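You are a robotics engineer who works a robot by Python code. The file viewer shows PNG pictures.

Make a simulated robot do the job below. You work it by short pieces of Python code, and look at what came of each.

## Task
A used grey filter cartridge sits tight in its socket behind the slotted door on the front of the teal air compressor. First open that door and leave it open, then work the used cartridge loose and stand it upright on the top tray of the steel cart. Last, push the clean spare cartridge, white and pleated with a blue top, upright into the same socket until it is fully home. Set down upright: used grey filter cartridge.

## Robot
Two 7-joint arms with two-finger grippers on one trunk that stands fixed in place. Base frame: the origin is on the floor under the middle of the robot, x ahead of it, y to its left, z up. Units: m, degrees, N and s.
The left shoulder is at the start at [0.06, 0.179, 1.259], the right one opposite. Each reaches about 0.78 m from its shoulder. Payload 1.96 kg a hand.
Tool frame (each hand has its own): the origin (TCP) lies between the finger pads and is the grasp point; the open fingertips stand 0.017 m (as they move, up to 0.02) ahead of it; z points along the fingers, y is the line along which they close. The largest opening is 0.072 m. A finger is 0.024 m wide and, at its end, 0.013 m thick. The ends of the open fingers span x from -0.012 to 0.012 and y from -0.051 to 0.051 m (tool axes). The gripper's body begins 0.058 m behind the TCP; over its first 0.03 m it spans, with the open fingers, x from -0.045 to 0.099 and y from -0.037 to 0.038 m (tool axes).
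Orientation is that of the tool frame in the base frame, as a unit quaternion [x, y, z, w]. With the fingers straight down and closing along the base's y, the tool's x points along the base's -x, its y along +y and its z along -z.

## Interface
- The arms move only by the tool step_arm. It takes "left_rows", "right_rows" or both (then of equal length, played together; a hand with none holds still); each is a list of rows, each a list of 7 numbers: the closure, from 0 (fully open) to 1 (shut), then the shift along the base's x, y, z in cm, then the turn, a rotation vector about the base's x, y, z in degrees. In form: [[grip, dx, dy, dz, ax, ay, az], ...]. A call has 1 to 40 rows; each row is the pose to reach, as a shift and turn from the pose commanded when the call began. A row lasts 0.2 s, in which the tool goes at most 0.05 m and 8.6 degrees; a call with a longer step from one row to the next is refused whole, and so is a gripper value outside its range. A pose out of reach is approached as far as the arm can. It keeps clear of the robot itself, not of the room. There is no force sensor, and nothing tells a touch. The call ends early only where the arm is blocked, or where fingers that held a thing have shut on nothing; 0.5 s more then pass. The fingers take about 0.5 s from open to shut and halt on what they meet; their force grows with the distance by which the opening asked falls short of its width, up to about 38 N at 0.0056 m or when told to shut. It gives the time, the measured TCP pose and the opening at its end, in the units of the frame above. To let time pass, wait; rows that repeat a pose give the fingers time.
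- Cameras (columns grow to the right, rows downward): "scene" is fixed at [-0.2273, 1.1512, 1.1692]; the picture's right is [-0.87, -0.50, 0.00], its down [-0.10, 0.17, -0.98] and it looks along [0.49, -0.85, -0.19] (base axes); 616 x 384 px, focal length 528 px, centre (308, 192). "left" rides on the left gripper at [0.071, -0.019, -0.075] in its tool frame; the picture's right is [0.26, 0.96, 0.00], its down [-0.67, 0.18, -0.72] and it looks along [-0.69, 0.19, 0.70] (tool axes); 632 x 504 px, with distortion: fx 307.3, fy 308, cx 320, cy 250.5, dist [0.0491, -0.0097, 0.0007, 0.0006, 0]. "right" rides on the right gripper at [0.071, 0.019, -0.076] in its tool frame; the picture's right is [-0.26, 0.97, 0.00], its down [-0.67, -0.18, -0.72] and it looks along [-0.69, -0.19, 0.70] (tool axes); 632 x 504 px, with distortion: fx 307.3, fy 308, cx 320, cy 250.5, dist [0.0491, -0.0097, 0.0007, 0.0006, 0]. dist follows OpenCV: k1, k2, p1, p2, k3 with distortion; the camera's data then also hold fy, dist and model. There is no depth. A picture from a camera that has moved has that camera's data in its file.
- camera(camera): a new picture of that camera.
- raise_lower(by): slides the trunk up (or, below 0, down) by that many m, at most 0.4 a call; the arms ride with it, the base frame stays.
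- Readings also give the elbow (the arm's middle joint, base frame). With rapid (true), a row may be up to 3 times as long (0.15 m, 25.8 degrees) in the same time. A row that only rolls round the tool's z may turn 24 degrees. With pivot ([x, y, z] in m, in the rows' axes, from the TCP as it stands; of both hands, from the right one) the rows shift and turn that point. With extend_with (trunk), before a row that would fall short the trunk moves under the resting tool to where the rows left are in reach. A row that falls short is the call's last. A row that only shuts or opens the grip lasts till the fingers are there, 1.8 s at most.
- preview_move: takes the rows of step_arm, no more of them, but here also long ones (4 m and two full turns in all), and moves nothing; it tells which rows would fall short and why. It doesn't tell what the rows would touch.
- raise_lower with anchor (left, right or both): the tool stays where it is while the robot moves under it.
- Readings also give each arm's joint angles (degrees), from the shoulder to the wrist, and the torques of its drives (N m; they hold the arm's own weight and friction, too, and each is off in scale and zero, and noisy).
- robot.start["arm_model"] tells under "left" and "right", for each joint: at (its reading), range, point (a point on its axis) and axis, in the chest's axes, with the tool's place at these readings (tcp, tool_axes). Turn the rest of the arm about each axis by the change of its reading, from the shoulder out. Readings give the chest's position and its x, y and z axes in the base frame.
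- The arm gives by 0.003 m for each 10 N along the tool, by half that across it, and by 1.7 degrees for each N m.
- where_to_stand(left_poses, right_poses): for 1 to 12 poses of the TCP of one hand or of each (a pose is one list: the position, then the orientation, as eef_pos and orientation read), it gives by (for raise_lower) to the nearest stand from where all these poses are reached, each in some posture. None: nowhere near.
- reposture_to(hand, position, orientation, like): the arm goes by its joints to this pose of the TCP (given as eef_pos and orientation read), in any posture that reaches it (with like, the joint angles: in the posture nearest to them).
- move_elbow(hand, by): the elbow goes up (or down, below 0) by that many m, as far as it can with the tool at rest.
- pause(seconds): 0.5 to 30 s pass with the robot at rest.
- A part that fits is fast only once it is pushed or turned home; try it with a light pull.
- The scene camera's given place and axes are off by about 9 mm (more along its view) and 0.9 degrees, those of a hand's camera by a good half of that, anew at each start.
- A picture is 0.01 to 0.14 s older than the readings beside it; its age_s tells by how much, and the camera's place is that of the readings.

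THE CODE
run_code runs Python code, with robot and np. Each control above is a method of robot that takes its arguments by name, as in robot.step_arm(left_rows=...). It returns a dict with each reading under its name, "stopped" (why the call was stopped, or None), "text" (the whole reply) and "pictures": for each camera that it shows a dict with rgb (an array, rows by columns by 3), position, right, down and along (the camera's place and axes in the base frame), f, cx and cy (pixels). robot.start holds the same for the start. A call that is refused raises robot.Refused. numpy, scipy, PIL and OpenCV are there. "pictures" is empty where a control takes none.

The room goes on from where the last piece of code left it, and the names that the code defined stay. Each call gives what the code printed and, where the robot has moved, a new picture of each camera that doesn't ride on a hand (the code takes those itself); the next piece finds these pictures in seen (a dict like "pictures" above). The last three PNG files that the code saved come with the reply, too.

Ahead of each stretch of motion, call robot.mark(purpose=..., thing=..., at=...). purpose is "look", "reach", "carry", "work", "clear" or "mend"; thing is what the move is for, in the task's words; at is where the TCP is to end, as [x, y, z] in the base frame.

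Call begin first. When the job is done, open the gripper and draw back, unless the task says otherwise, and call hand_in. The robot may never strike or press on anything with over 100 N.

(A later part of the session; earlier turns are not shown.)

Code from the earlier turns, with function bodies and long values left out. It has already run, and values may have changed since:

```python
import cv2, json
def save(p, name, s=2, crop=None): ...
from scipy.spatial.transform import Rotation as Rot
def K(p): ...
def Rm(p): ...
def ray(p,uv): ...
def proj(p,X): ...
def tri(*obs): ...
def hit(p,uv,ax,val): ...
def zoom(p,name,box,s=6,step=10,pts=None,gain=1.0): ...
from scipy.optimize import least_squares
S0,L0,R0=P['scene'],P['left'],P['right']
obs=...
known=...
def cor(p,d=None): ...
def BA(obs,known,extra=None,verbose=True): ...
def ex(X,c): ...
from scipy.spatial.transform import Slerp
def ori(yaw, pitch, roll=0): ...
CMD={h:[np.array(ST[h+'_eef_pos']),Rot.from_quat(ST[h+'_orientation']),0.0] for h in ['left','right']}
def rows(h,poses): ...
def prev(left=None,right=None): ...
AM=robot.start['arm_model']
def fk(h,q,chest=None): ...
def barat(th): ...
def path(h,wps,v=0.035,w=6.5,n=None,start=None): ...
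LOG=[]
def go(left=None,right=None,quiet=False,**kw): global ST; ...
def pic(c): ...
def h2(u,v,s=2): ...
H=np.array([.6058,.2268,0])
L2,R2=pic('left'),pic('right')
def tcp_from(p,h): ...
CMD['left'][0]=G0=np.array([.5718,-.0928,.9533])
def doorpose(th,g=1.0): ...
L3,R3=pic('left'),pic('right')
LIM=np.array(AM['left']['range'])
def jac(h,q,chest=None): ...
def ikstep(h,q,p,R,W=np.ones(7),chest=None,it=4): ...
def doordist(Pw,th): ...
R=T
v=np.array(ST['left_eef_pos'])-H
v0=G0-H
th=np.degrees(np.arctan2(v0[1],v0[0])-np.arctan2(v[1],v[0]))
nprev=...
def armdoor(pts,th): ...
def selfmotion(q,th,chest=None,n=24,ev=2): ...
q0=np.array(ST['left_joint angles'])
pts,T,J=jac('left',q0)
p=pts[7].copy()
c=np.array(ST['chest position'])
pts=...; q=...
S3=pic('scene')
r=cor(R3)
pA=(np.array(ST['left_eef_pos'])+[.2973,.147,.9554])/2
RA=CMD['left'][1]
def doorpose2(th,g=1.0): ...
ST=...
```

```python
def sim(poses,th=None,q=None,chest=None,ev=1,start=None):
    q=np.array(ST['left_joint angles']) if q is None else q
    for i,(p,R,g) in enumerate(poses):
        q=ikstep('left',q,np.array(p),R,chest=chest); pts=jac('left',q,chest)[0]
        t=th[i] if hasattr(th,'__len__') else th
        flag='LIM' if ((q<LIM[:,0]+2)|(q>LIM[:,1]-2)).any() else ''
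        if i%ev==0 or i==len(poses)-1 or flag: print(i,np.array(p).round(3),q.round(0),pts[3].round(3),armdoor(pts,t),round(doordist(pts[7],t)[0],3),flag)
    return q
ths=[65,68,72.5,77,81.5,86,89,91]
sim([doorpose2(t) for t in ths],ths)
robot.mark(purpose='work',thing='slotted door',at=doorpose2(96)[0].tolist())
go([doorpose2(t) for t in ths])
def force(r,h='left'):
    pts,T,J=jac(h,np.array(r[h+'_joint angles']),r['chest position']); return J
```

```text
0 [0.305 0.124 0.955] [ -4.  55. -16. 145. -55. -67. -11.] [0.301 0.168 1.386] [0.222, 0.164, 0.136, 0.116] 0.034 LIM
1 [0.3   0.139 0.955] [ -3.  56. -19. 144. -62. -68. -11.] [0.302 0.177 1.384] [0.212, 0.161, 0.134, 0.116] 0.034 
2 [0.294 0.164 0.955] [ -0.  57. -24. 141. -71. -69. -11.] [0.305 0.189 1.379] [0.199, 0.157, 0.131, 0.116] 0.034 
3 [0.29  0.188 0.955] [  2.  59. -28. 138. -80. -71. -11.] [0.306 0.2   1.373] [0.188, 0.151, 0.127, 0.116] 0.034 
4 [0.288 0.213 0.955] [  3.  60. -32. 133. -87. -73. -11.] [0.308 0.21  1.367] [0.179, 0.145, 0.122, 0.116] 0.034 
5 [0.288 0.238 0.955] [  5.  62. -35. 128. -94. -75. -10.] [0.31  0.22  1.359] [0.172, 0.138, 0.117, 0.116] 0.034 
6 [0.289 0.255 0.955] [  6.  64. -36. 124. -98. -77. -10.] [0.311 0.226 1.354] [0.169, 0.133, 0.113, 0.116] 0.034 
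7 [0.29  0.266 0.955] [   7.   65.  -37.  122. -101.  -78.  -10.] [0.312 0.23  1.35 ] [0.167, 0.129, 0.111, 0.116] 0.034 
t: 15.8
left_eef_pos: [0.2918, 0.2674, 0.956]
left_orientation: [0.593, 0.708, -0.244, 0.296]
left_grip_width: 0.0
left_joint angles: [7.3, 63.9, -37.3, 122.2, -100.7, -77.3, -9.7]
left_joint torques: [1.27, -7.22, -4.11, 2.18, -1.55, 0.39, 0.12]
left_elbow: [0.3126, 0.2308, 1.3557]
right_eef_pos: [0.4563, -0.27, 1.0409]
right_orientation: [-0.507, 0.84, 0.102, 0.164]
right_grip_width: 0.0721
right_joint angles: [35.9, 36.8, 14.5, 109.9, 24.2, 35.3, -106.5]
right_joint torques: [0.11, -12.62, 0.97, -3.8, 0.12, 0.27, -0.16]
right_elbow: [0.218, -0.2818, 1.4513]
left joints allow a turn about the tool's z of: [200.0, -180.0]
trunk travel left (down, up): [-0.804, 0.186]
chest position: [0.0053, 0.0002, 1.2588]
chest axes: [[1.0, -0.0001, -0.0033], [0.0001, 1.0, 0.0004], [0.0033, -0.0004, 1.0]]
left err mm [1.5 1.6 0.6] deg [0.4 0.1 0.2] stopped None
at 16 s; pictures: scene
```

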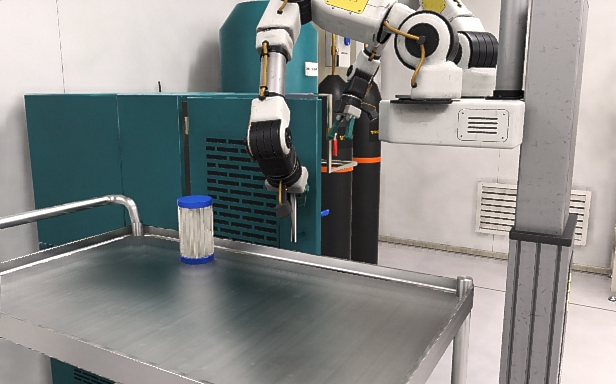

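```python
go([doorpose2(t) for t in (92.5,94.5,96)])
L4,R4=pic('left'),pic('right'); save(L4,'a.png',1.5); save(R4,'b.png',1.5)
def toolcam(p,pos,quat):
    Rt=Rot.from_quat(quat).inv(); q=dict(p)
    q['position']=np.array([.071,-.019,-.075]) if p['cam']=='left' else np.array([.071,.019,-.076])
    for k in ('right','down','along'): q[k]=Rt.apply(p[k])
    return cor(q)
tl=toolcam(L0,None,robot.start['left_orientation']); tr=toolcam(R0,None,robot.start['right_orientation'])
print('knuckle',tri((tl,(229,360)),(tr,(182,379))),tri((tl,(452,387)),(tr,(398,352))))
print('knuckle front',tri((tl,(232,322)),(tr,(196,345))))
print('tip',tri((tl,(207,160)),(tr,(191,213))))
print('pad end',tri((tl,(221,253)),(tr,(190,287))),tri((tl,(237,253)),(tr,(204,284))),tri((tl,(235,286)),(tr,(225,313))))
```

```text
t: 16.9
left_eef_pos: [0.2953, 0.2938, 0.955]
left_orientation: [0.622, 0.682, -0.257, 0.286]
left_grip_width: 0.0
left_joint angles: [9.3, 66.3, -39.1, 115.3, -106.1, -80.0, -9.1]
left_joint torques: [1.76, -7.48, -5.23, 1.99, -1.89, 0.32, 0.21]
left_elbow: [0.3128, 0.2421, 1.3413]
right_eef_pos: [0.4544, -0.2705, 1.041]
right_orientation: [-0.507, 0.84, 0.102, 0.164]
right_grip_width: 0.0721
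right_joint angles: [35.9, 36.8, 14.5, 110.0, 24.2, 35.2, -106.5]
right_joint torques: [-0.29, -12.09, 0.99, -3.94, 0.11, 0.24, -0.11]
right_elbow: [0.2177, -0.2815, 1.4536]
left joints allow a turn about the tool's z of: [200.0, -180.0]
trunk travel left (down, up): [-0.804, 0.186]
chest position: [0.0055, -0.0, 1.2588]
chest axes: [[1.0, -0.0001, -0.0035], [0.0001, 1.0, 0.0006], [0.0035, -0.0006, 1.0]]
left err mm [ 0.4  0.6 -0.4] deg [0.3 0.1 0.3] stopped None
knuckle (array([ 0.0094, -0.0228, -0.0495]), [array([-0.9,  3.5]), array([ 0.3, -3.1])]) (array([ 0.0114,  0.0265, -0.0504]), [array([0. , 3.3]), array([-0.5, -3.6])])
knuckle front (array([ 0.0067, -0.0241, -0.0395]), [array([-0.8,  3.4]), array([ 0.1, -3.1])])
tip (array([ 0.0079, -0.0446,  0.0205]), [array([-0.5,  3.2]), array([-0.8, -2.7])])
pad end (array([ 0.0088, -0.0308, -0.021 ]), [array([-0.6,  2.5]), array([-0.2, -2.2])]) (array([ 0.0081, -0.0269, -0.0198]), [array([-0.8,  3.5]), array([-0.4, -3.1])]) (array([-0.0051, -0.0262, -0.0216]), [array([-1. ,  4.4]), array([-0.3, -4.1])])
at 17 s; pictures: scene, a.png, b.png
```

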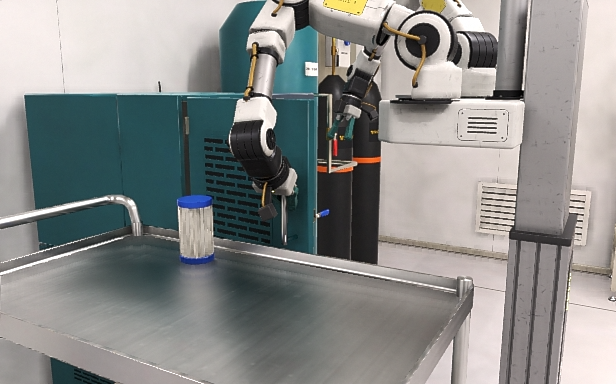

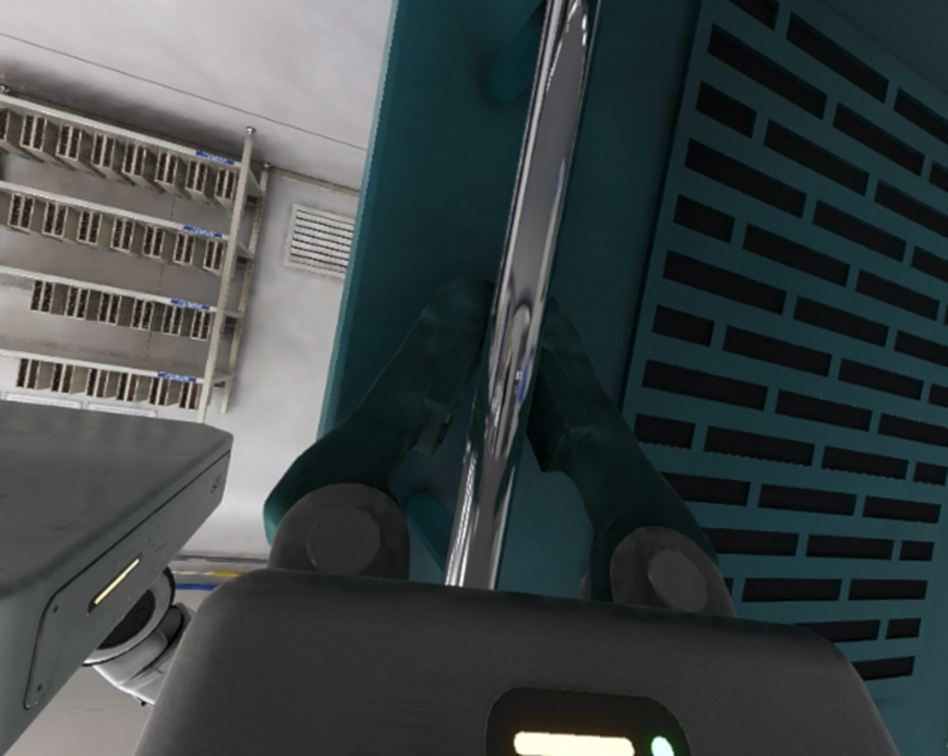

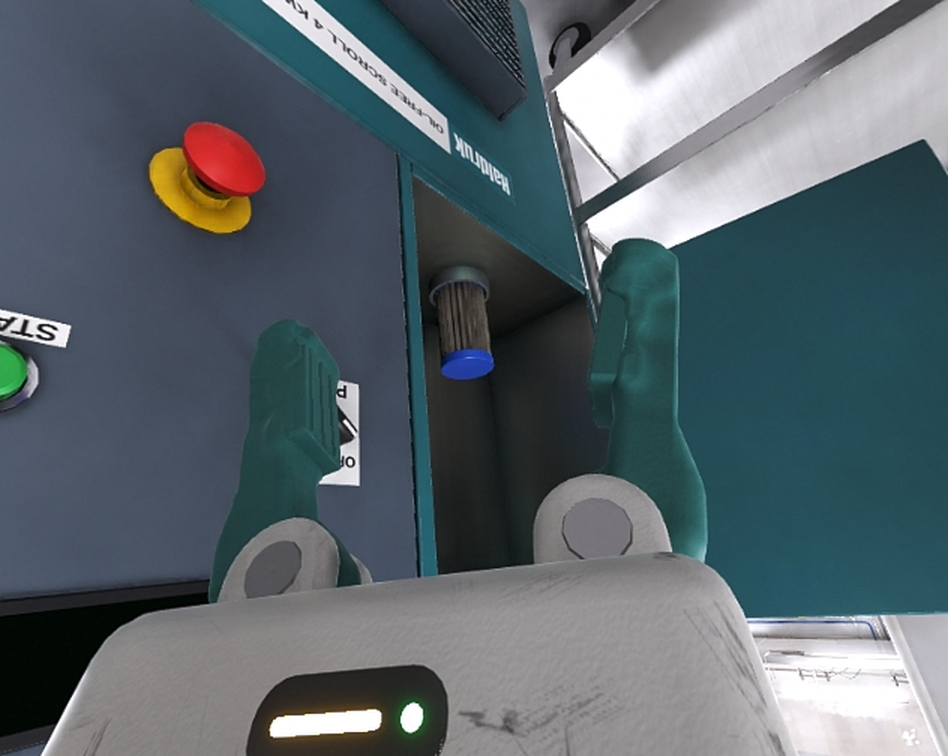

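```python
def boxd(Q,lo,hi): return np.linalg.norm(np.maximum(np.maximum(np.array(lo)-Q,Q-np.array(hi)),0),axis=1)
def cyld(Q,c,r,z0,z1): return np.hypot(np.maximum(np.linalg.norm(Q[:,:2]-np.array(c)[:2],axis=1)-r,0),np.maximum(np.maximum(z0-Q[:,2],Q[:,2]-z1),0))
DOOR=96
def envd(Q):
    return {'door':doordist(Q,DOOR),'bar':cyld(Q,barat(DOOR),.006,.87,1.008),
     'ceil':boxd(Q,(.63,-.42,1.135),(1.2,.23,1.16)),'floor':boxd(Q,(.63,-.42,0),(1.2,.23,.738)),
     'lwall':boxd(Q,(.63,.212,0),(1.2,.23,1.16)),'rwall':boxd(Q,(.63,-.42,0),(1.2,-.113,1.16)),
     'tray':boxd(Q,(-.08,.33,0),(.67,.78,.848)),'rim':boxd(Q,(-.08,.328,0),(.67,.342,.877))}
HP=np.array([[x,y,z] for x in(-.012,.012) for y in (-.051,.051) for z in (.018,-.02)]+[[x,y,z] for x in(-.045,.04) for y in (-.038,.038) for z in (-.058,-.1)]+[[x,y,z] for x,z in((.1,-.058),(.113,-.08),(.08,-.115)) for y in (-.05,.01)])
def clear(pts,T,extra=None):
    t=np.linspace(0,1,12)[:,None]; parts={'upper':(pts[1]+(pts[3]-pts[1])*t,.055),'elb':(pts[3]+(pts[4]-pts[3])*t,.055),'fore':(pts[4]+(pts[5]-pts[4])*t,.042),'wrist':(pts[5]+(pts[6]-pts[5])*t*1.4,.047),'hand':(pts[7]+T.apply(HP),0)}
    if extra is not None: parts['load']=(pts[7]+T.apply(extra),0)
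    res=sorted((round(float(d.min()-r),3),n,k) for n,(Q,r) in parts.items() for k,d in envd(Q).items())
    return res[:2]
def sim(poses,q=None,chest=None,ev=2,extra=None):
    q=np.array(ST['left_joint angles']) if q is None else q
    worst=(9,)
    for i,(p,R,g) in enumerate(poses):
        pts,T,_=jac('left',q,chest); q0=q
        q=ikstep('left',q,(pts[7]+p)/2,Slerp([0,1],Rot.concatenate([T,R]))(.5),chest=chest,it=2)
        q=ikstep('left',q,np.array(p),R,chest=chest); pts,T,_=jac('left',q,chest)
        flag='LIM' if ((q<LIM[:,0]+2)|(q>LIM[:,1]-2)).any() else ''
        c=clear(pts,T,extra); worst=min(worst,c[0]+(i,))
        if i%ev==0 or i==len(poses)-1 or flag: print(i,np.array(p).round(3),q.round(0),pts[3].round(3),c,int(abs(q-q0).max()),flag)
    print('worst',worst)
    return q
p0,R0_,_=CMD['left']
PT=25
def plan_out():
    return path('left',[(p0+[0,.045,.04],R0_,.4),([.37,.345,1.17],ori(-55,45),.2),([.46,.26,1.235],ori(-30,42),0),([.52,.11,1.215],ori(-14,35),0),([.565,.08,1.04],ori(-11,PT),0)],v=.04,w=7,start=(p0,R0_,.45))
A=plan_out(); q=sim(A)
c2=np.array([.003,0,1.258-.14])
U=np.array([.727,.05,.835]); SP=np.array([.4255,.411,.943])
s_=(A[-1][0]-[0,0,.14],A[-1][1],0)
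B=path('left',[(U+[-.06,.012,.01],ori(-11,PT),0),(U,ori(-11,PT),0)],start=s_); q=sim(B,q,c2)
LOAD=ori(0,PT).inv().apply([[.033*np.cos(a),.033*np.sin(a),z] for a in np.arange(0,6.28,.785) for z in (.025,-.095)])
D=np.array([.40,.53,.943])
C=path('left',[(U+[0,0,.05],ori(-11,PT),1),([.58,.075,.99],ori(-11,PT),1),([.52,.10,1.22],ori(-10,PT),1),([.51,.19,1.285],ori(0,PT),1),([.49,.34,1.285],ori(10,PT),1),([.44,.48,1.19],ori(18,PT),1),(D+[0,0,.06],ori(20,PT),1),(D,ori(20,PT),1)],start=B[-1],v=.04); q=sim(C,q,c2,extra=LOAD)
E=path('left',[(D+[-.06,-.022,.015],ori(20,PT),0),(SP+[-.075,-.006,.02],ori(5,PT),0),(SP,ori(5,PT),0)],start=C[-1]); q=sim(E,q,c2)
F=path('left',[(SP+[0.005,0,.08],ori(5,PT),1),([.47,.39,1.23],ori(5,PT),1),([.49,.32,1.285],ori(3,PT),1),([.51,.17,1.285],ori(-3,PT),1),([.52,.09,1.21],ori(-10,PT),1),([.58,.075,.99],ori(-11,PT),1),(U+[0,0,.05],ori(-11,PT),1),(U,ori(-11,PT),1)],start=E[-1],v=.04); q=sim(F,q,c2,extra=LOAD)
```

```text
0.268 1.285] [-138.   16. -158.  115. -129.  -21.  130.] [0.038 0.14  1.387] [(0.038, 'load', 'door'), (0.067, 'hand', 'door')] 5 LIM
18 [0.496 0.308 1.285] [-137.   14. -162.  114. -127.  -23.  126.] [0.044 0.148 1.389] [(0.053, 'load', 'door'), (0.064, 'hand', 'door')] 4 LIM
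19 [0.489 0.344 1.285] [-136.   12. -166.  112. -126.  -24.  123.] [0.05  0.156 1.39 ] [(0.068, 'hand', 'door'), (0.082, 'load', 'door')] 3 LIM
20 [0.48  0.38  1.276] [-136.   10. -171.  112. -121.  -25.  115.] [0.057 0.165 1.39 ] [(0.078, 'hand', 'door'), (0.112, 'load', 'door')] 7 LIM
21 [0.468 0.416 1.256] [-135.    7. -175.  113. -113.  -26.  105.] [0.064 0.177 1.391] [(0.093, 'hand', 'door'), (0.143, 'load', 'door')] 10 LIM
22 [0.456 0.447 1.23 ] [-134.    4. -179.  115. -104.  -27.   92.] [0.074 0.189 1.39 ] [(0.114, 'hand', 'door'), (0.147, 'upper', 'door')] 12 LIM
23 [0.444 0.472 1.202] [-133.    0. -181.  117.  -94.  -28.   81.] [0.083 0.202 1.389] [(0.13, 'hand', 'door'), (0.145, 'upper', 'door')] 11 LIM
24 [0.435 0.488 1.174] [-132.   -3. -182.  118.  -86.  -29.   70.] [0.092 0.214 1.387] [(0.14, 'hand', 'door'), (0.143, 'upper', 'door')] 10 LIM
25 [0.424 0.502 1.141] [-130.   -7. -184.  120.  -77.  -32.   59.] [0.103 0.23  1.382] [(0.135, 'hand', 'bar'), (0.138, 'fore', 'door')] 10 LIM
26 [0.414 0.515 1.104] [-129.  -12. -185.  122.  -70.  -36.   49.] [0.116 0.25  1.375] [(0.13, 'hand', 'bar'), (0.132, 'fore', 'door')] 10 LIM
27 [0.406 0.524 1.064] [-128.  -19. -186.  122.  -63.  -40.   40.] [0.131 0.273 1.364] [(0.121, 'load', 'tray'), (0.125, 'upper', 'door')] 9 LIM
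28 [0.401 0.529 1.024] [-127.  -25. -186.  122.  -57.  -44.   32.] [0.146 0.296 1.348] [(0.081, 'load', 'tray'), (0.108, 'hand', 'tray')] 7 LIM
29 [0.4   0.53  0.986] [-127.  -32. -186.  121.  -52.  -48.   25.] [0.162 0.318 1.329] [(0.043, 'load', 'tray'), (0.069, 'hand', 'tray')] 6 LIM
30 [0.4   0.53  0.957] [-127.  -38. -186.  120.  -49.  -51.   21.] [0.174 0.333 1.311] [(0.014, 'load', 'tray'), (0.04, 'hand', 'tray')] 5 LIM
31 [0.4   0.53  0.943] [-127.  -40. -186.  119.  -47.  -52.   20.] [0.179 0.34  1.302] [(0.0, 'load', 'tray'), (0.026, 'hand', 'tray')] 2 LIM
worst (0.0, 'load', 'tray', 31)
0 [0.386 0.529 0.946] [-126.  -39. -187.  121.  -49.  -53.   20.] [0.173 0.339 1.307] [(0.03, 'hand', 'tray'), (0.089, 'wrist', 'tray')] 2 LIM
1 [0.359 0.522 0.952] [-124.  -36. -189.  126.  -52.  -56.   19.] [0.161 0.335 1.317] [(0.036, 'hand', 'tray'), (0.092, 'hand', 'rim')] 4 LIM
2 [0.34  0.509 0.958] [-123.  -33. -190.  131.  -53.  -58.   18.] [0.152 0.328 1.326] [(0.041, 'hand', 'tray'), (0.08, 'hand', 'rim')] 4 LIM
3 [0.341 0.483 0.96 ] [-124.  -31. -189.  134.  -56.  -59.   17.] [0.15  0.321 1.332] [(0.044, 'hand', 'tray'), (0.061, 'hand', 'rim')] 3 LIM
4 [0.343 0.442 0.962] [-125.  -29. -188.  140.  -56.  -61.   14.] [0.149 0.31  1.34 ] [(0.031, 'hand', 'rim'), (0.045, 'hand', 'tray')] 5 LIM
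5 [0.348 0.41  0.963] [-127.  -27. -187.  143.  -57.  -62.   11.] [0.149 0.303 1.344] [(0.018, 'hand', 'rim'), (0.046, 'hand', 'tray')] 3 LIM
6 [0.356 0.405 0.962] [-127.  -28. -187.  142.  -59.  -62.   12.] [0.152 0.303 1.342] [(0.017, 'hand', 'rim'), (0.045, 'hand', 'tray')] 1 LIM
7 [0.383 0.406 0.955] [-130.  -30. -184.  138.  -54.  -59.   12.] [0.166 0.307 1.334] [(0.01, 'hand', 'rim'), (0.038, 'hand', 'tray')] 4 LIM
8 [0.411 0.409 0.947] [-132.  -34. -182.  133.  -50.  -57.   12.] [0.18  0.311 1.324] [(0.007, 'hand', 'rim'), (0.03, 'hand', 'tray')] 4 LIM
9 [0.426 0.411 0.943] [-133.  -36. -182.  131.  -49.  -56.   12.] [0.187 0.313 1.318] [(0.009, 'hand', 'rim'), (0.026, 'hand', 'tray')] 2 LIM
worst (0.007, 'hand', 'rim', 8)
0 [0.426 0.411 0.957] [-133.  -33. -181.  132.  -50.  -55.   14.] [0.18  0.305 1.328] [(0.014, 'hand', 'rim'), (0.014, 'load', 'tray')] 3 LIM
1 [0.428 0.411 0.986] [-133.  -26. -181.  133.  -53.  -51.   19.] [0.163 0.287 1.346] [(0.039, 'load', 'rim'), (0.042, 'hand', 'rim')] 6 LIM
2 [0.431 0.411 1.025] [-133.  -18. -181.  133.  -58.  -47.   26.] [0.141 0.264 1.364] [(0.046, 'hand', 'bar'), (0.064, 'load', 'rim')] 7 LIM
3 [0.435 0.41  1.065] [-133.  -11. -180.  133.  -64.  -42.   36.] [0.12  0.24  1.377] [(0.054, 'hand', 'bar'), (0.073, 'fore', 'door')] 9 LIM
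4 [0.442 0.408 1.107] [-134.   -5. -179.  130.  -72.  -38.   48.] [0.101 0.218 1.385] [(0.063, 'hand', 'bar'), (0.085, 'fore', 'door')] 11 LIM
5 [0.45  0.404 1.148] [-135.   -0. -179.  127.  -81.  -35.   60.] [0.086 0.201 1.389] [(0.085, 'hand', 'door'), (0.092, 'hand', 'bar')] 12 LIM
6 [0.459 0.399 1.186] [-135.    3. -178.  123.  -91.  -33.   74.] [0.075 0.189 1.39 ] [(0.081, 'hand', 'door'), (0.111, 'wrist', 'door')] 13 LIM
7 [0.467 0.393 1.22 ] [-136.    5. -176.  119. -100.  -32.   86.] [0.069 0.182 1.391] [(0.079, 'hand', 'door'), (0.118, 'load', 'door')] 12 LIM
8 [0.476 0.378 1.25 ] [-137.    7. -174.  115. -109.  -32.   97.] [0.063 0.174 1.391] [(0.073, 'hand', 'door'), (0.105, 'load', 'door')] 11 LIM
9 [0.485 0.345 1.278] [-138.   11. -171.  113. -117.  -31.  109.] [0.053 0.162 1.39 ] [(0.067, 'hand', 'door'), (0.078, 'load', 'door')] 11 LIM
10 [0.492 0.309 1.285] [-139.   13. -166.  113. -120.  -28.  115.] [0.045 0.153 1.389] [(0.053, 'load', 'door'), (0.064, 'hand', 'door')] 6 LIM
11 [0.498 0.27  1.285] [-140.   15. -162.  115. -123.  -26.  120.] [0.038 0.144 1.388] [(0.038, 'load', 'door'), (0.065, 'hand', 'door')] 4 LIM
12 [0.503 0.228 1.285] [-141.   17. -157.  116. -126.  -23.  127.] [0.033 0.136 1.386] [(0.038, 'load', 'door'), (0.064, 'hand', 'door')] 6 LIM
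13 [0.508 0.189 1.285] [-140.   18. -150.  116. -129.  -21.  134.] [0.03  0.129 1.385] [(0.038, 'load', 'door'), (0.069, 'hand', 'door')] 6 LIM
14 [0.512 0.154 1.281] [-139.   18. -145.  116. -131.  -19.  138.] [0.03  0.125 1.384] [(0.044, 'load', 'door'), (0.081, 'hand', 'door')] 5 LIM
15 [0.515 0.118 1.256] [-143.   16. -141.  118. -129.  -13.  137.] [0.035 0.13  1.385] [(0.063, 'load', 'door'), (0.082, 'load', 'ceil')] 6 LIM
16 [0.518 0.093 1.221] [-157.   10. -149.  122. -120.   -4.  125.] [0.05  0.153 1.389] [(0.079, 'load', 'ceil'), (0.086, 'hand', 'door')] 14 LIM
17 [0.524 0.087 1.188] [-222.    6. -209.  124. -139.    6.  138.] [0.075 0.187 1.39 ] [(0.077, 'hand', 'door'), (0.083, 'hand', 'ceil')] 65 LIM
18 [0.531 0.084 1.15 ] [-245.   -1. -233.  126. -175.   12.  177.] [0.096 0.167 1.388] [(0.069, 'hand', 'ceil'), (0.069, 'load', 'ceil')] 38 LIM
19 [0.54  0.082 1.109] [-241.  -12. -231.  127. -193.   20.  200.] [0.121 0.125 1.379] [(0.058, 'load', 'ceil'), (0.064, 'hand', 'ceil')] 23 LIM
20 [0.55  0.08  1.067] [-235.  -22. -227.  126. -195.   28.  208.] [0.152 0.091 1.36 ] [(0.064, 'load', 'ceil'), (0.069, 'wrist', 'door')] 10 LIM
21 [0.563 0.078 1.028] [-231.  -32. -223.  123. -194.   34.  211.] [0.182 0.066 1.335] [(0.069, 'wrist', 'door'), (0.074, 'fore', 'door')] 9 LIM
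22 [0.577 0.076 0.995] [-228.  -40. -220.  119. -192.   38.  213.] [0.208 0.049 1.309] [(0.07, 'wrist', 'door'), (0.075, 'fore', 'door')] 8 LIM
23 [0.601 0.071 0.969] [-224.  -48. -218.  112. -191.   38.  215.] [0.231 0.04  1.281] [(0.072, 'wrist', 'door'), (0.077, 'fore', 'door')] 7 LIM
24 [0.641 0.064 0.948] [-220.  -55. -215.  100. -191.   35.  218.] [0.256 0.04  1.249] [(0.074, 'wrist', 'door'), (0.079, 'fore', 'door')] 11 LIM
25 [0.684 0.057 0.929] [-215.  -64. -213.   85. -192.   30.  220.] [0.281 0.047 1.213] [(0.077, 'wrist', 'door'), (0.082, 'fore', 'door')] 14 LIM
26 [0.717 0.052 0.907] [-210.  -72. -211.   71. -193.   25.  222.] [0.299 0.058 1.176] [(0.074, 'load', 'floor'), (0.079, 'wrist', 'door')] 13 LIM
27 [0.727 0.05  0.879] [-209.  -78. -211.   64. -190.   23.  222.] [0.307 0.063 1.146] [(0.046, 'load', 'floor'), (0.075, 'hand', 'floor')] 7 LIM
28 [0.727 0.05  0.85 ] [-208.  -84. -212.   59. -187.   24.  220.] [0.309 0.065 1.119] [(0.017, 'load', 'floor'), (0.046, 'hand', 'floor')] 5 LIM
29 [0.727 0.05  0.835] [-208.  -87. -212.   56. -185.   24.  220.] [0.31  0.067 1.105] [(0.002, 'load', 'floor'), (0.031, 'hand', 'floor')] 2 LIM
worst (0.002, 'load', 'floor', 29)
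at 17 s; pictures: none, as the robot has not moved
```

```python
def sim(poses,q=None,chest=None,ev=2,extra=None):
    q=np.array(ST['left_joint angles']) if q is None else q
    worst=(9,); ml=999; mx=0
    for i,(p,R,g) in enumerate(poses):
        pts,T,_=jac('left',q,chest); q0=q
        q=ikstep('left',q,(pts[7]+p)/2,Slerp([0,1],Rot.concatenate([T,R]))(.5),chest=chest,it=2)
        q=ikstep('left',q,np.array(p),R,chest=chest); pts,T,_=jac('left',q,chest)
        ml=min(ml,(q-LIM[:,0]).min(),(LIM[:,1]-q).min()); mx=max(mx,abs(q-q0).max())
        c=clear(pts,T,extra); worst=min(worst,c[0]+(i,))
        if (ev and i%ev==0) or i==len(poses)-1: print(i,np.array(p).round(3),q.round(0),pts[3].round(3),c)
    print('worst',worst,'lim margin',round(ml),'max step',round(mx)); print()
    return q
qA=sim(A,ev=3)
qB=sim(B,qA,c2,ev=0)
qC=sim(C[:18],qB,c2,extra=LOAD)
```

```text
0 [0.295 0.306 0.964] [  11.   67.  -40.  114. -108.  -82.   -9.] [0.313 0.247 1.343] [(0.021, 'hand', 'door'), (0.023, 'wrist', 'bar')]
3 [0.306 0.342 1.049] [  10.   55.  -50.  116. -113.  -89.    1.] [0.289 0.243 1.398] [(0.043, 'hand', 'bar'), (0.046, 'hand', 'door')]
6 [0.362 0.345 1.16 ] [  -3.   37.  -63.  118. -111.  -90.   29.] [0.239 0.199 1.466] [(0.044, 'hand', 'door'), (0.112, 'wrist', 'door')]
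9 [0.435 0.294 1.226] [ -31.   21.  -75.  123. -105.  -70.   59.] [0.169 0.153 1.509] [(0.053, 'hand', 'door'), (0.112, 'wrist', 'door')]
12 [0.49  0.187 1.231] [-69.  11. -85. 130. -90. -37.  72.] [0.115 0.139 1.524] [(0.037, 'hand', 'door'), (0.088, 'wrist', 'door')]
15 [0.527 0.103 1.206] [-73.  27. -73. 129. -52. -30.  65.] [0.133 0.06  1.495] [(0.069, 'hand', 'door'), (0.084, 'hand', 'ceil')]
18 [0.557 0.082 1.097] [-64.  59. -58. 122. -16. -47.  57.] [ 0.195 -0.026  1.384] [(0.055, 'hand', 'ceil'), (0.067, 'wrist', 'door')]
20 [0.565 0.08  1.04 ] [-61.  71. -52. 116.  -3. -51.  55.] [ 0.215 -0.038  1.328] [(0.066, 'wrist', 'door'), (0.071, 'fore', 'door')]
worst (0.021, 'hand', 'door', 0) lim margin 16 max step 15

7 [0.727 0.05  0.835] [-35.  92. -48.  56.  -6. -24.  59.] [0.297 0.046 1.084] [(0.031, 'hand', 'floor'), (0.079, 'wrist', 'door')]
worst (0.031, 'hand', 'floor', 7) lim margin 34 max step 11

0 [0.727 0.05  0.85 ] [-35.  90. -47.  59.  -9. -25.  60.] [0.297 0.042 1.097] [(0.017, 'load', 'floor'), (0.046, 'hand', 'floor')]
2 [0.717 0.051 0.907] [-39.  78. -47.  71. -17. -27.  62.] [0.287 0.029 1.15 ] [(0.074, 'load', 'floor'), (0.079, 'wrist', 'door')]
4 [0.643 0.063 0.947] [-51.  65. -51.  99. -15. -37.  58.] [ 0.241 -0.004  1.212] [(0.075, 'wrist', 'door'), (0.08, 'fore', 'door')]
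6 [0.579 0.075 0.993] [-62.  52. -57. 118. -18. -41.  55.] [ 0.194 -0.008  1.268] [(0.069, 'wrist', 'door'), (0.074, 'fore', 'door')]
8 [0.552 0.082 1.064] [-71.  36. -67. 125. -28. -34.  53.] [0.146 0.027 1.329] [(0.065, 'load', 'ceil'), (0.066, 'wrist', 'door')]
10 [0.533 0.088 1.147] [-94.  14. -88. 126. -38. -16.  48.] [0.091 0.108 1.38 ] [(0.065, 'load', 'ceil'), (0.067, 'hand', 'ceil')]
12 [0.52  0.099 1.218] [-162.    9. -155.  122. -107.   -5.  109.] [0.053 0.159 1.39 ] [(0.078, 'load', 'ceil'), (0.079, 'hand', 'door')]
14 [0.513 0.153 1.274] [-140.   17. -144.  116. -132.  -17.  139.] [0.032 0.127 1.384] [(0.038, 'load', 'door'), (0.077, 'hand', 'door')]
16 [0.506 0.228 1.285] [-138.   17. -153.  116. -131.  -20.  135.] [0.034 0.132 1.386] [(0.038, 'load', 'door'), (0.064, 'hand', 'door')]
17 [0.501 0.268 1.285] [-138.   16. -158.  115. -129.  -21.  130.] [0.038 0.14  1.387] [(0.038, 'load', 'door'), (0.067, 'hand', 'door')]
worst (0.017, 'load', 'floor', 0) lim margin -33 max step 56
at 17 s; pictures: none, as the robot has not moved
```

```python
p0,R0_,_=CMD['left']
pb=p0+[0,.045,.04]
robot.mark(purpose='clear',thing='slotted door',at=pb.tolist())
go([(p0,R0_,.5)]+path('left',[(pb,R0_,.45)],start=(p0,R0_,.5),n=3),quiet=True)
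print(ST['left_grip_width'])
if not ST['stopped']:
    A=path('left',[([.37,.35,1.17],ori(-55,45),.3),([.46,.26,1.24],ori(-30,42),.1),([.52,.11,1.22],ori(-14,35),0),([.575,.08,1.02],ori(-11,PT),0)],v=.04,w=7)
    sim(A,ev=0); pr=prev(A)
    if 'every row is in reach' in pr['text']:
        robot.mark(purpose='reach',thing='used grey filter cartridge',at=U.tolist())
        go(A)
        if not ST['stopped']:
            ST=robot.raise_lower(by=-.14); print(ST['text'])
            for h in CMD: CMD[h][0]=CMD[h][0]-[0,0,.14]
L5,R5=pic('left'),pic('right'); save(L5,'a.png',2); save(R5,'b.png',2)
```

```text
left err mm [-1.8  3.   1. ] deg [ 0.  -0.   0.3] stopped None
0.0389
19 [0.575 0.08  1.02 ] [-58.  75. -50. 111.  -1. -50.  55.] [ 0.223 -0.035  1.308] [(0.065, 'wrist', 'door'), (0.07, 'fore', 'door')]
worst (0.038, 'hand', 'bar', 0) lim margin 18 max step 15

every row is in reach
t: 24.1
left_eef_pos: [0.5732, 0.0812, 1.0184]
left_orientation: [0.079, 0.841, -0.05, 0.532]
left_grip_width: 0.0708
left_joint angles: [-59.7, 76.1, -51.5, 112.1, -0.7, -50.3, 57.1]
left_joint torques: [0.36, -12.51, -6.4, -1.37, 0.45, -0.73, 0.08]
left_elbow: [0.2202, -0.0384, 1.3022]
right_eef_pos: [0.4548, -0.2702, 1.0413]
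right_orientation: [-0.507, 0.84, 0.102, 0.164]
right_grip_width: 0.0721
right_joint angles: [35.7, 37.1, 14.4, 109.6, 24.1, 35.3, -106.4]
right_joint torques: [-0.11, -12.13, 0.84, -4.31, 0.09, 0.21, -0.13]
right_elbow: [0.2203, -0.2812, 1.4543]
left joints allow a turn about the tool's z of: [60.0, -300.0]
trunk travel left (down, up): [-0.804, 0.186]
chest position: [0.0017, -0.001, 1.2584]
chest axes: [[1.0, 0.0, -0.002], [0.0, 1.0, 0.0011], [0.002, -0.0011, 1.0]]
left err mm [-1.8  1.2 -1.6] deg [0.1 0.4 0.3] stopped None
t: 26.4
left_eef_pos: [0.5717, 0.0807, 0.878]
left_orientation: [0.079, 0.841, -0.05, 0.532]
left_grip_width: 0.0708
left_joint angles: [-60.0, 76.3, -51.7, 112.1, -0.5, -50.3, 57.4]
left_joint torques: [0.36, -11.75, -6.16, -1.27, 0.55, -0.62, 0.04]
left_elbow: [0.2144, -0.0404, 1.161]
right_eef_pos: [0.4538, -0.2699, 0.9027]
right_orientation: [-0.507, 0.84, 0.102, 0.164]
right_grip_width: 0.0721
right_joint angles: [35.7, 37.2, 14.5, 109.7, 24.1, 35.1, -106.3]
right_joint torques: [0.48, -12.15, 0.63, -4.5, 0.13, 0.22, -0.11]
right_elbow: [0.2214, -0.2819, 1.3147]
trunk travel left (down, up): [-0.664, 0.326]
chest position: [0.002, -0.0019, 1.1186]
chest axes: [[1.0, 0.0, -0.0019], [0.0, 1.0, 0.0011], [0.0019, -0.0011, 1.0]]
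at 26 s; pictures: scene, a.png, b.png
```

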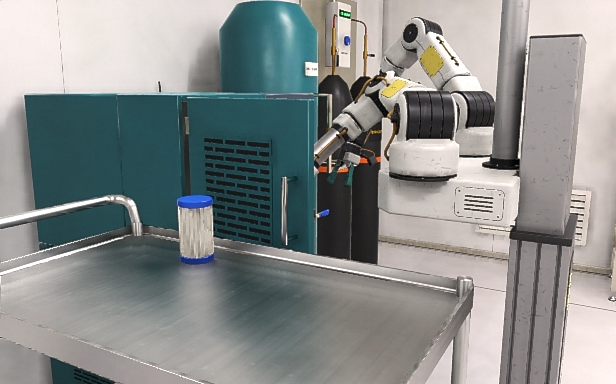

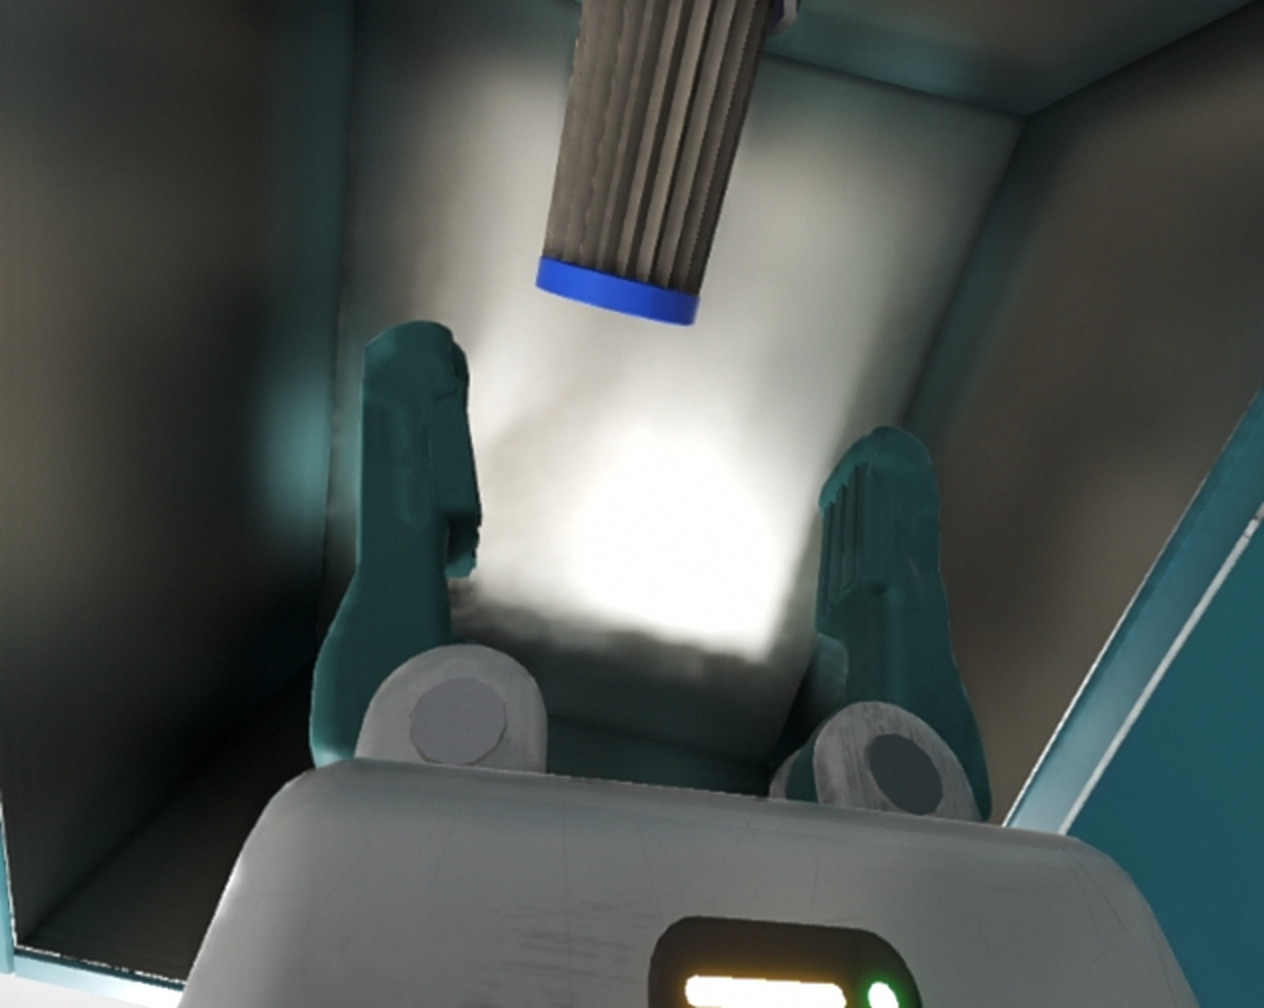

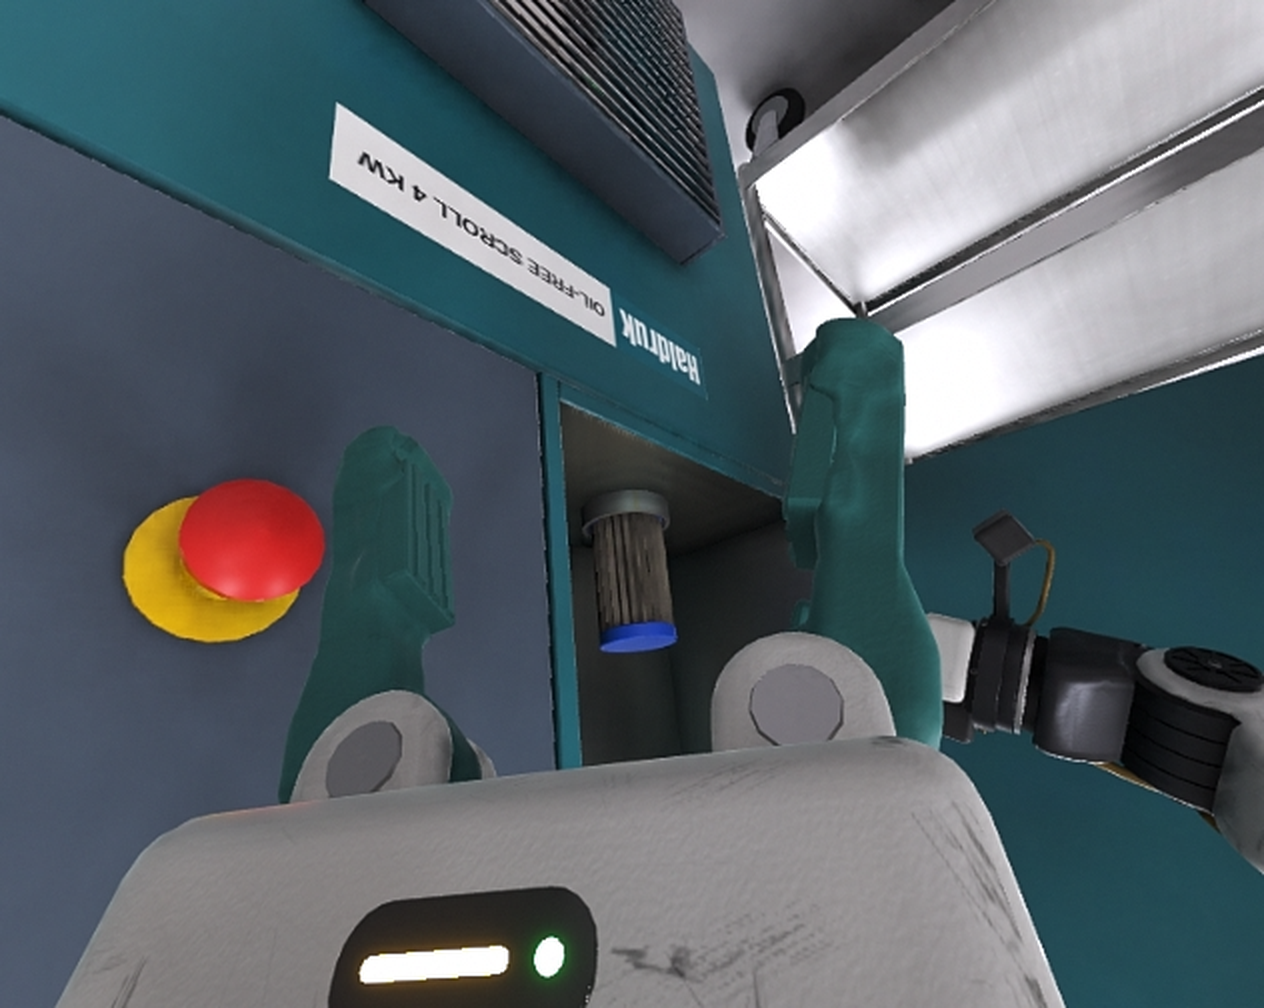

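```python
def rawtool(p,quat):
    Rt=Rot.from_quat(quat).inv(); q=dict(p)
    q['position']=np.array([.071,-.019,-.0755]) if p['cam']=='left' else np.array([.071,.019,-.0755])
    for k in ('right','down','along'): q[k]=Rt.apply(p[k])
    return q
TL=rawtool(L0,robot.start['left_orientation']); TR=rawtool(R0,robot.start['right_orientation'])
def disc(p,c):
    a=cv2.GaussianBlur(p['rgb'].astype(np.float32).mean(2),(0,0),.7)
    u0,v0=int(c[0])-35,int(c[1])-35; sub=cv2.resize(a[v0:v0+70,u0:u0+70],None,fx=4,fy=4,interpolation=cv2.INTER_CUBIC)
    cv=np.median(sub[120:160,120:160]); m=(sub<cv+18).astype(np.uint8)
    m=cv2.morphologyEx(m,cv2.MORPH_OPEN,cv2.getStructuringElement(cv2.MORPH_ELLIPSE,(41,41)))
    n,lab,st,ce=cv2.connectedComponentsWithStats(m); i=lab[140,140]
    return tuple(((ce[i]+.5)/4-.5+[u0,v0]).round(1).tolist()),st[i,4]/16
for p,c in [(L0,(229,360)),(L5,(452,387)),(R0,(182,379)),(R0,(398,352))]: print(disc(p,c))
obs['k1']=[(TL,(229,360.3)),(TR,(181.8,378.8))]; obs['k2']=[(TL,(451.7,386.8)),(TR,(398,352))]
obs['boxc']+=[(R5,h2(683,263))]
obs['lab1']=[(R0,h2(466,346)),(R5,h2(330,177))]
obs['lab2']=[(R0,h2(474,318)),(R5,h2(336,102))]
obs['lab3']=[(R0,(324.6,149)),(R5,h2(615,347)),(R3,h2(600,205)),(L0,h2(96,236))]
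obs['openBR']=[(R3,(273.7,116.3)),(R5,h2(561,400))]
def ex2(X,c):
    return ex(X,c)+[(X['k1'][1]+X['k2'][1])/.0005,(X['k1'][0]-X['k2'][0])/.0005,(X['k1'][2]-X['k2'][2])/.0005]
X=BA(obs,known,ex2)
def bluecontour(p,uv,rad=120):
    a=p['rgb'].astype(np.float32); b=a[...,2]-np.maximum(a[...,0],a[...,1])
    s=4; B=cv2.resize(b,None,fx=s,fy=s,interpolation=cv2.INTER_CUBIC)
    u,v=int(uv[0]),int(uv[1]); ref=np.median(b[v-1:v+2,u-2:u+3])
    m=(B>ref*.42).astype(np.uint8); n,lab=cv2.connectedComponents(m)
    m=(lab==lab[v*s+2,u*s+2]).astype(np.uint8)
    c=max(cv2.findContours(m,cv2.RETR_EXTERNAL,cv2.CHAIN_APPROX_NONE)[0],key=len)[:,0]
    c=c[np.linspace(0,len(c)-1,60).astype(int)]
    return (c+.5)/s-.5
AN=np.linspace(0,2*np.pi,72,endpoint=False)
def cappts(c,r,t,R=None):
    Q=np.array([[r*np.cos(a),r*np.sin(a),z] for z in (0,-t) for a in AN]); return np.array(c)+(Q if R is None else R.apply(Q))
from scipy.spatial import ConvexHull
def silres(p,Q,cont):
    h=ConvexHull(proj(p,Q)); return (cont@h.equations[:,:2].T+h.equations[:,2]).max(1)
def fitcap(views,c0,r=None,t=None,z=None):
    conts=[(cor(p),bluecontour(p,uv)) for p,uv in views]
    def f(x):
        res=[silres(p,cappts(x[:3],x[3],x[4]),c) for p,c in conts]
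        res.append([0 if r is None else (x[3]-r)*1e5,0 if t is None else (x[4]-t)*1e5,0 if z is None else (x[2]-z)*1e5]); return np.concatenate(res)
    s=least_squares(f,list(c0)+[.0325,.012],loss='soft_l1',f_scale=.5,x_scale=.001,diff_step=1e-5)
    return s.x.round(4),round(float(np.sqrt(np.mean(s.fun**2))),2)
print('all',fitcap([(L5,(309,146)),(R5,(319,317)),(R4,(311,243))],[.727,.05,.86]))
print('L5',fitcap([(L5,(309,146))],[.727,.05,.86],r=.0325))
print('spare',fitcap([(L0,(377,185)),(S0,(194,202)),(R2,(557,286))],[.4255,.411,.968]))
```

```text
((231.4, 369.1), np.float64(3414.0625))
((452.2, 386.6), np.float64(1086.125))
((182.1, 380.2), np.float64(1098.75))
((397.3, 353.1), np.float64(1568.625))
scene [ 5.7  0.3 -4.9] [ 0.18  0.56 -0.12]
left [-3.   0.3 -3.3] [-0.3  -0.18 -0.11]
right [ 4.7  1.5 -4.9] [-0.13  0.45 -0.14]
slotTL [0.6039 0.1677 1.0655] [0.9 1.1 1.2] [(-0.2, -0.1), (-0.2, 0.1), (-0.2, 0.2), (0.2, -0.2)]
plateTL [0.6048 0.1739 1.0742] [1.3 1.1 1.2] [(-0.7, -0.4), (-0.1, -0.0), (-0.0, -0.2)]
slotBL [0.6039 0.1675 0.8152] [0.9 1.3 1.5] [(0.4, -0.4), (-0.2, 0.1), (0.1, 0.4)]
slotTR [ 0.6047 -0.0257  1.0656] [0.8 0.9 1.2] [(0.1, -0.1), (0.3, 0.1), (-0.1, -0.2)]
slotBR [ 0.6049 -0.0257  0.8153] [0.8 0.9 1.4] [(0.4, 0.3), (0.2, -0.2), (-0.1, 0.2), (0.3, -0.6)]
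barTop [ 0.569  -0.0943  1.0086] [0.7 0.8 1.1] [(-0.4, -0.2), (-0.4, 0.2), (-0.1, -0.2), (0.3, 0.1)]
barBot [ 0.5691 -0.0946  0.8717] [0.7 0.8 1.2] [(-0.1, -0.0), (-0.1, 0.6), (0.3, 0.0), (0.1, -0.2)]
postT [ 0.6066 -0.0938  1.001 ] [0.7 1.  1.2] [(0.0, 0.0), (0.0, 0.0), (-0.0, -0.0)]
postB [ 0.6066 -0.0938  0.8816] [0.8 1.  1.5] [(0.0, 0.2), (-0.0, 0.3), (0.2, -0.1)]
hingeT [0.6051 0.2263 1.1104] [1.1 1.1 1.2] [(0.0, -0.3), (-0.2, 0.1), (0.0, -0.4)]
hingeB [0.6053 0.226  1.0713] [1.1 1.1 1.3] [(0.1, -0.9), (0.1, -0.0), (0.2, -0.1)]
doorTL [0.6086 0.2237 1.1525] [3.5 1.6 1.3] [(0.1, 0.6), (0.0, 0.1)]
spareTop [0.4265 0.4096 0.9686] [1.5 1.1 1.9] [(0.5, 0.3), (0.1, 0.2)]
green [ 0.6231 -0.3365  1.003 ] [3.9 4.8 3.2] [(-0.3, -0.1), (-0.1, -0.1)]
doorBR [ 0.6116 -0.1237  0.7268] [1.5 1.4 2.7] [(0.1, 0.7), (0.3, -0.3)]
powTL [ 0.6304 -0.1756  1.0341] [0.9 0.8 1.1] [(0.1, 0.6), (-0.1, 0.2), (-0.1, -0.0), (0.2, -0.2)]
powBL [ 0.6306 -0.1761  0.9677] [1.1 0.8 1.2] [(-0.1, -0.2), (0.3, 0.1), (0.1, 0.5)]
boxc [0.6278 0.0559 0.5219] [1.2 1.7 3. ] [(-0.1, -0.2), (0.1, -0.1), (-0.6, -0.4), (0.2, 0.8)]
k1 [ 0.0106 -0.0245 -0.0511] [1.9 0.7 1.2] [(0.0, -0.0), (-0.1, 0.1)]
k2 [ 0.0108  0.0246 -0.0512] [1.9 0.8 1.1] [(-0.1, 0.1), (0.0, -0.1)]
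lab1 [ 0.6325 -0.2581  0.6669] [2.1 1.1 2.7] [(0.1, -1.0), (-0.2, 0.2)]
lab2 [ 0.6317 -0.2588  0.6143] [2.2 1.2 3.1] [(-0.0, 0.2), (0.1, -0.1)]
lab3 [ 0.6309 -0.0542  0.6674] [0.9 1.4 2.2] [(-0.1, -0.4), (0.0, -0.7), (-0.0, 0.8), (-0.1, 0.3)]
openBR [ 0.6315 -0.1132  0.7375] [3.1 3.  3.4] [(0.6, -0.0), (-0.5, 0.0)]
cost 16.823148695277116
all (array([0.7298, 0.052 , 0.8603, 0.0324, 0.011 ]), 1.04)
L5 (array([0.7389, 0.0488, 0.8605, 0.0325, 0.0115]), 0.28)
spare (array([0.4288, 0.41  , 0.9704, 0.0319, 0.0117]), 0.71)
at 26 s; pictures: none, as the robot has not moved
```

```python
CMD['left'][0]=np.array([.5735,.0805,.8788])
UC=np.array([.731,.051,.8603]); RG=ori(-11,PT)
def grasp_at(c,R,d=.027): return np.array(c)-[0,0,d]-R.apply([0,0,.004])
GU=grasp_at(UC,RG); fw=np.array([np.cos(np.radians(-11)),np.sin(np.radians(-11)),0])
B=path('left',[(GU-fw*.045+[0,0,.003],RG,0)],v=.03)
sim(B,ev=0)
go(B)
L6,R6=pic('left'),pic('right'); save(L6,'a.png',2); zoom(R6,'b.png',(260,190,420,380),6,gain=1.8)
uv=proj(cor(L6),UC-fw*.03-[0,0,.005])[0]; print(uv)
print(fitcap([(L6,uv)],UC,r=.0315),fitcap([(L6,uv),(L5,(309,146))],UC),fitcap([(L6,uv),(L5,(309,146)),(R6,(319,317))],UC))
```

```text
5 [0.683 0.06  0.838] [-43.  89. -50.  75.  -3. -34.  59.] [0.275 0.009 1.102] [(0.051, 'hand', 'floor'), (0.073, 'wrist', 'door')]
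worst (0.051, 'hand', 'floor', 5) lim margin 38 max step 9

t: 28.0
left_eef_pos: [0.6802, 0.0607, 0.8373]
left_orientation: [0.079, 0.841, -0.05, 0.532]
left_grip_width: 0.0708
left_joint angles: [-44.1, 87.9, -49.8, 76.4, -2.5, -34.1, 58.5]
left_joint torques: [-0.02, -15.8, -5.95, -2.05, 0.4, -0.63, 0.02]
left_elbow: [0.276, 0.0084, 1.1053]
right_eef_pos: [0.4553, -0.271, 0.9026]
right_orientation: [-0.507, 0.84, 0.101, 0.164]
right_grip_width: 0.0721
right_joint angles: [35.9, 37.0, 14.5, 109.7, 24.1, 35.2, -106.4]
right_joint torques: [0.39, -11.92, 0.99, -3.97, 0.11, 0.27, -0.09]
right_elbow: [0.2187, -0.2794, 1.314]
left joints allow a turn about the tool's z of: [60.0, -280.0]
trunk travel left (down, up): [-0.664, 0.326]
chest position: [0.0024, -0.0018, 1.1183]
chest axes: [[1.0, 0.0, -0.0023], [0.0, 1.0, 0.001], [0.0023, -0.001, 1.0]]
left err mm [-3.1  0.4 -0.7] deg [0.1 0.4 0.3] stopped None
[313.4053 260.6674]
(array([ 0.7317,  0.0497,  0.8613,  0.0315, -0.    ]), 7.52) (array([0.7298, 0.0498, 0.8601, 0.0313, 0.0111]), 9.02) (array([0.7304, 0.0499, 0.8603, 0.0316, 0.0111]), 7.48)
at 28 s; pictures: scene, a.png, b.png
```

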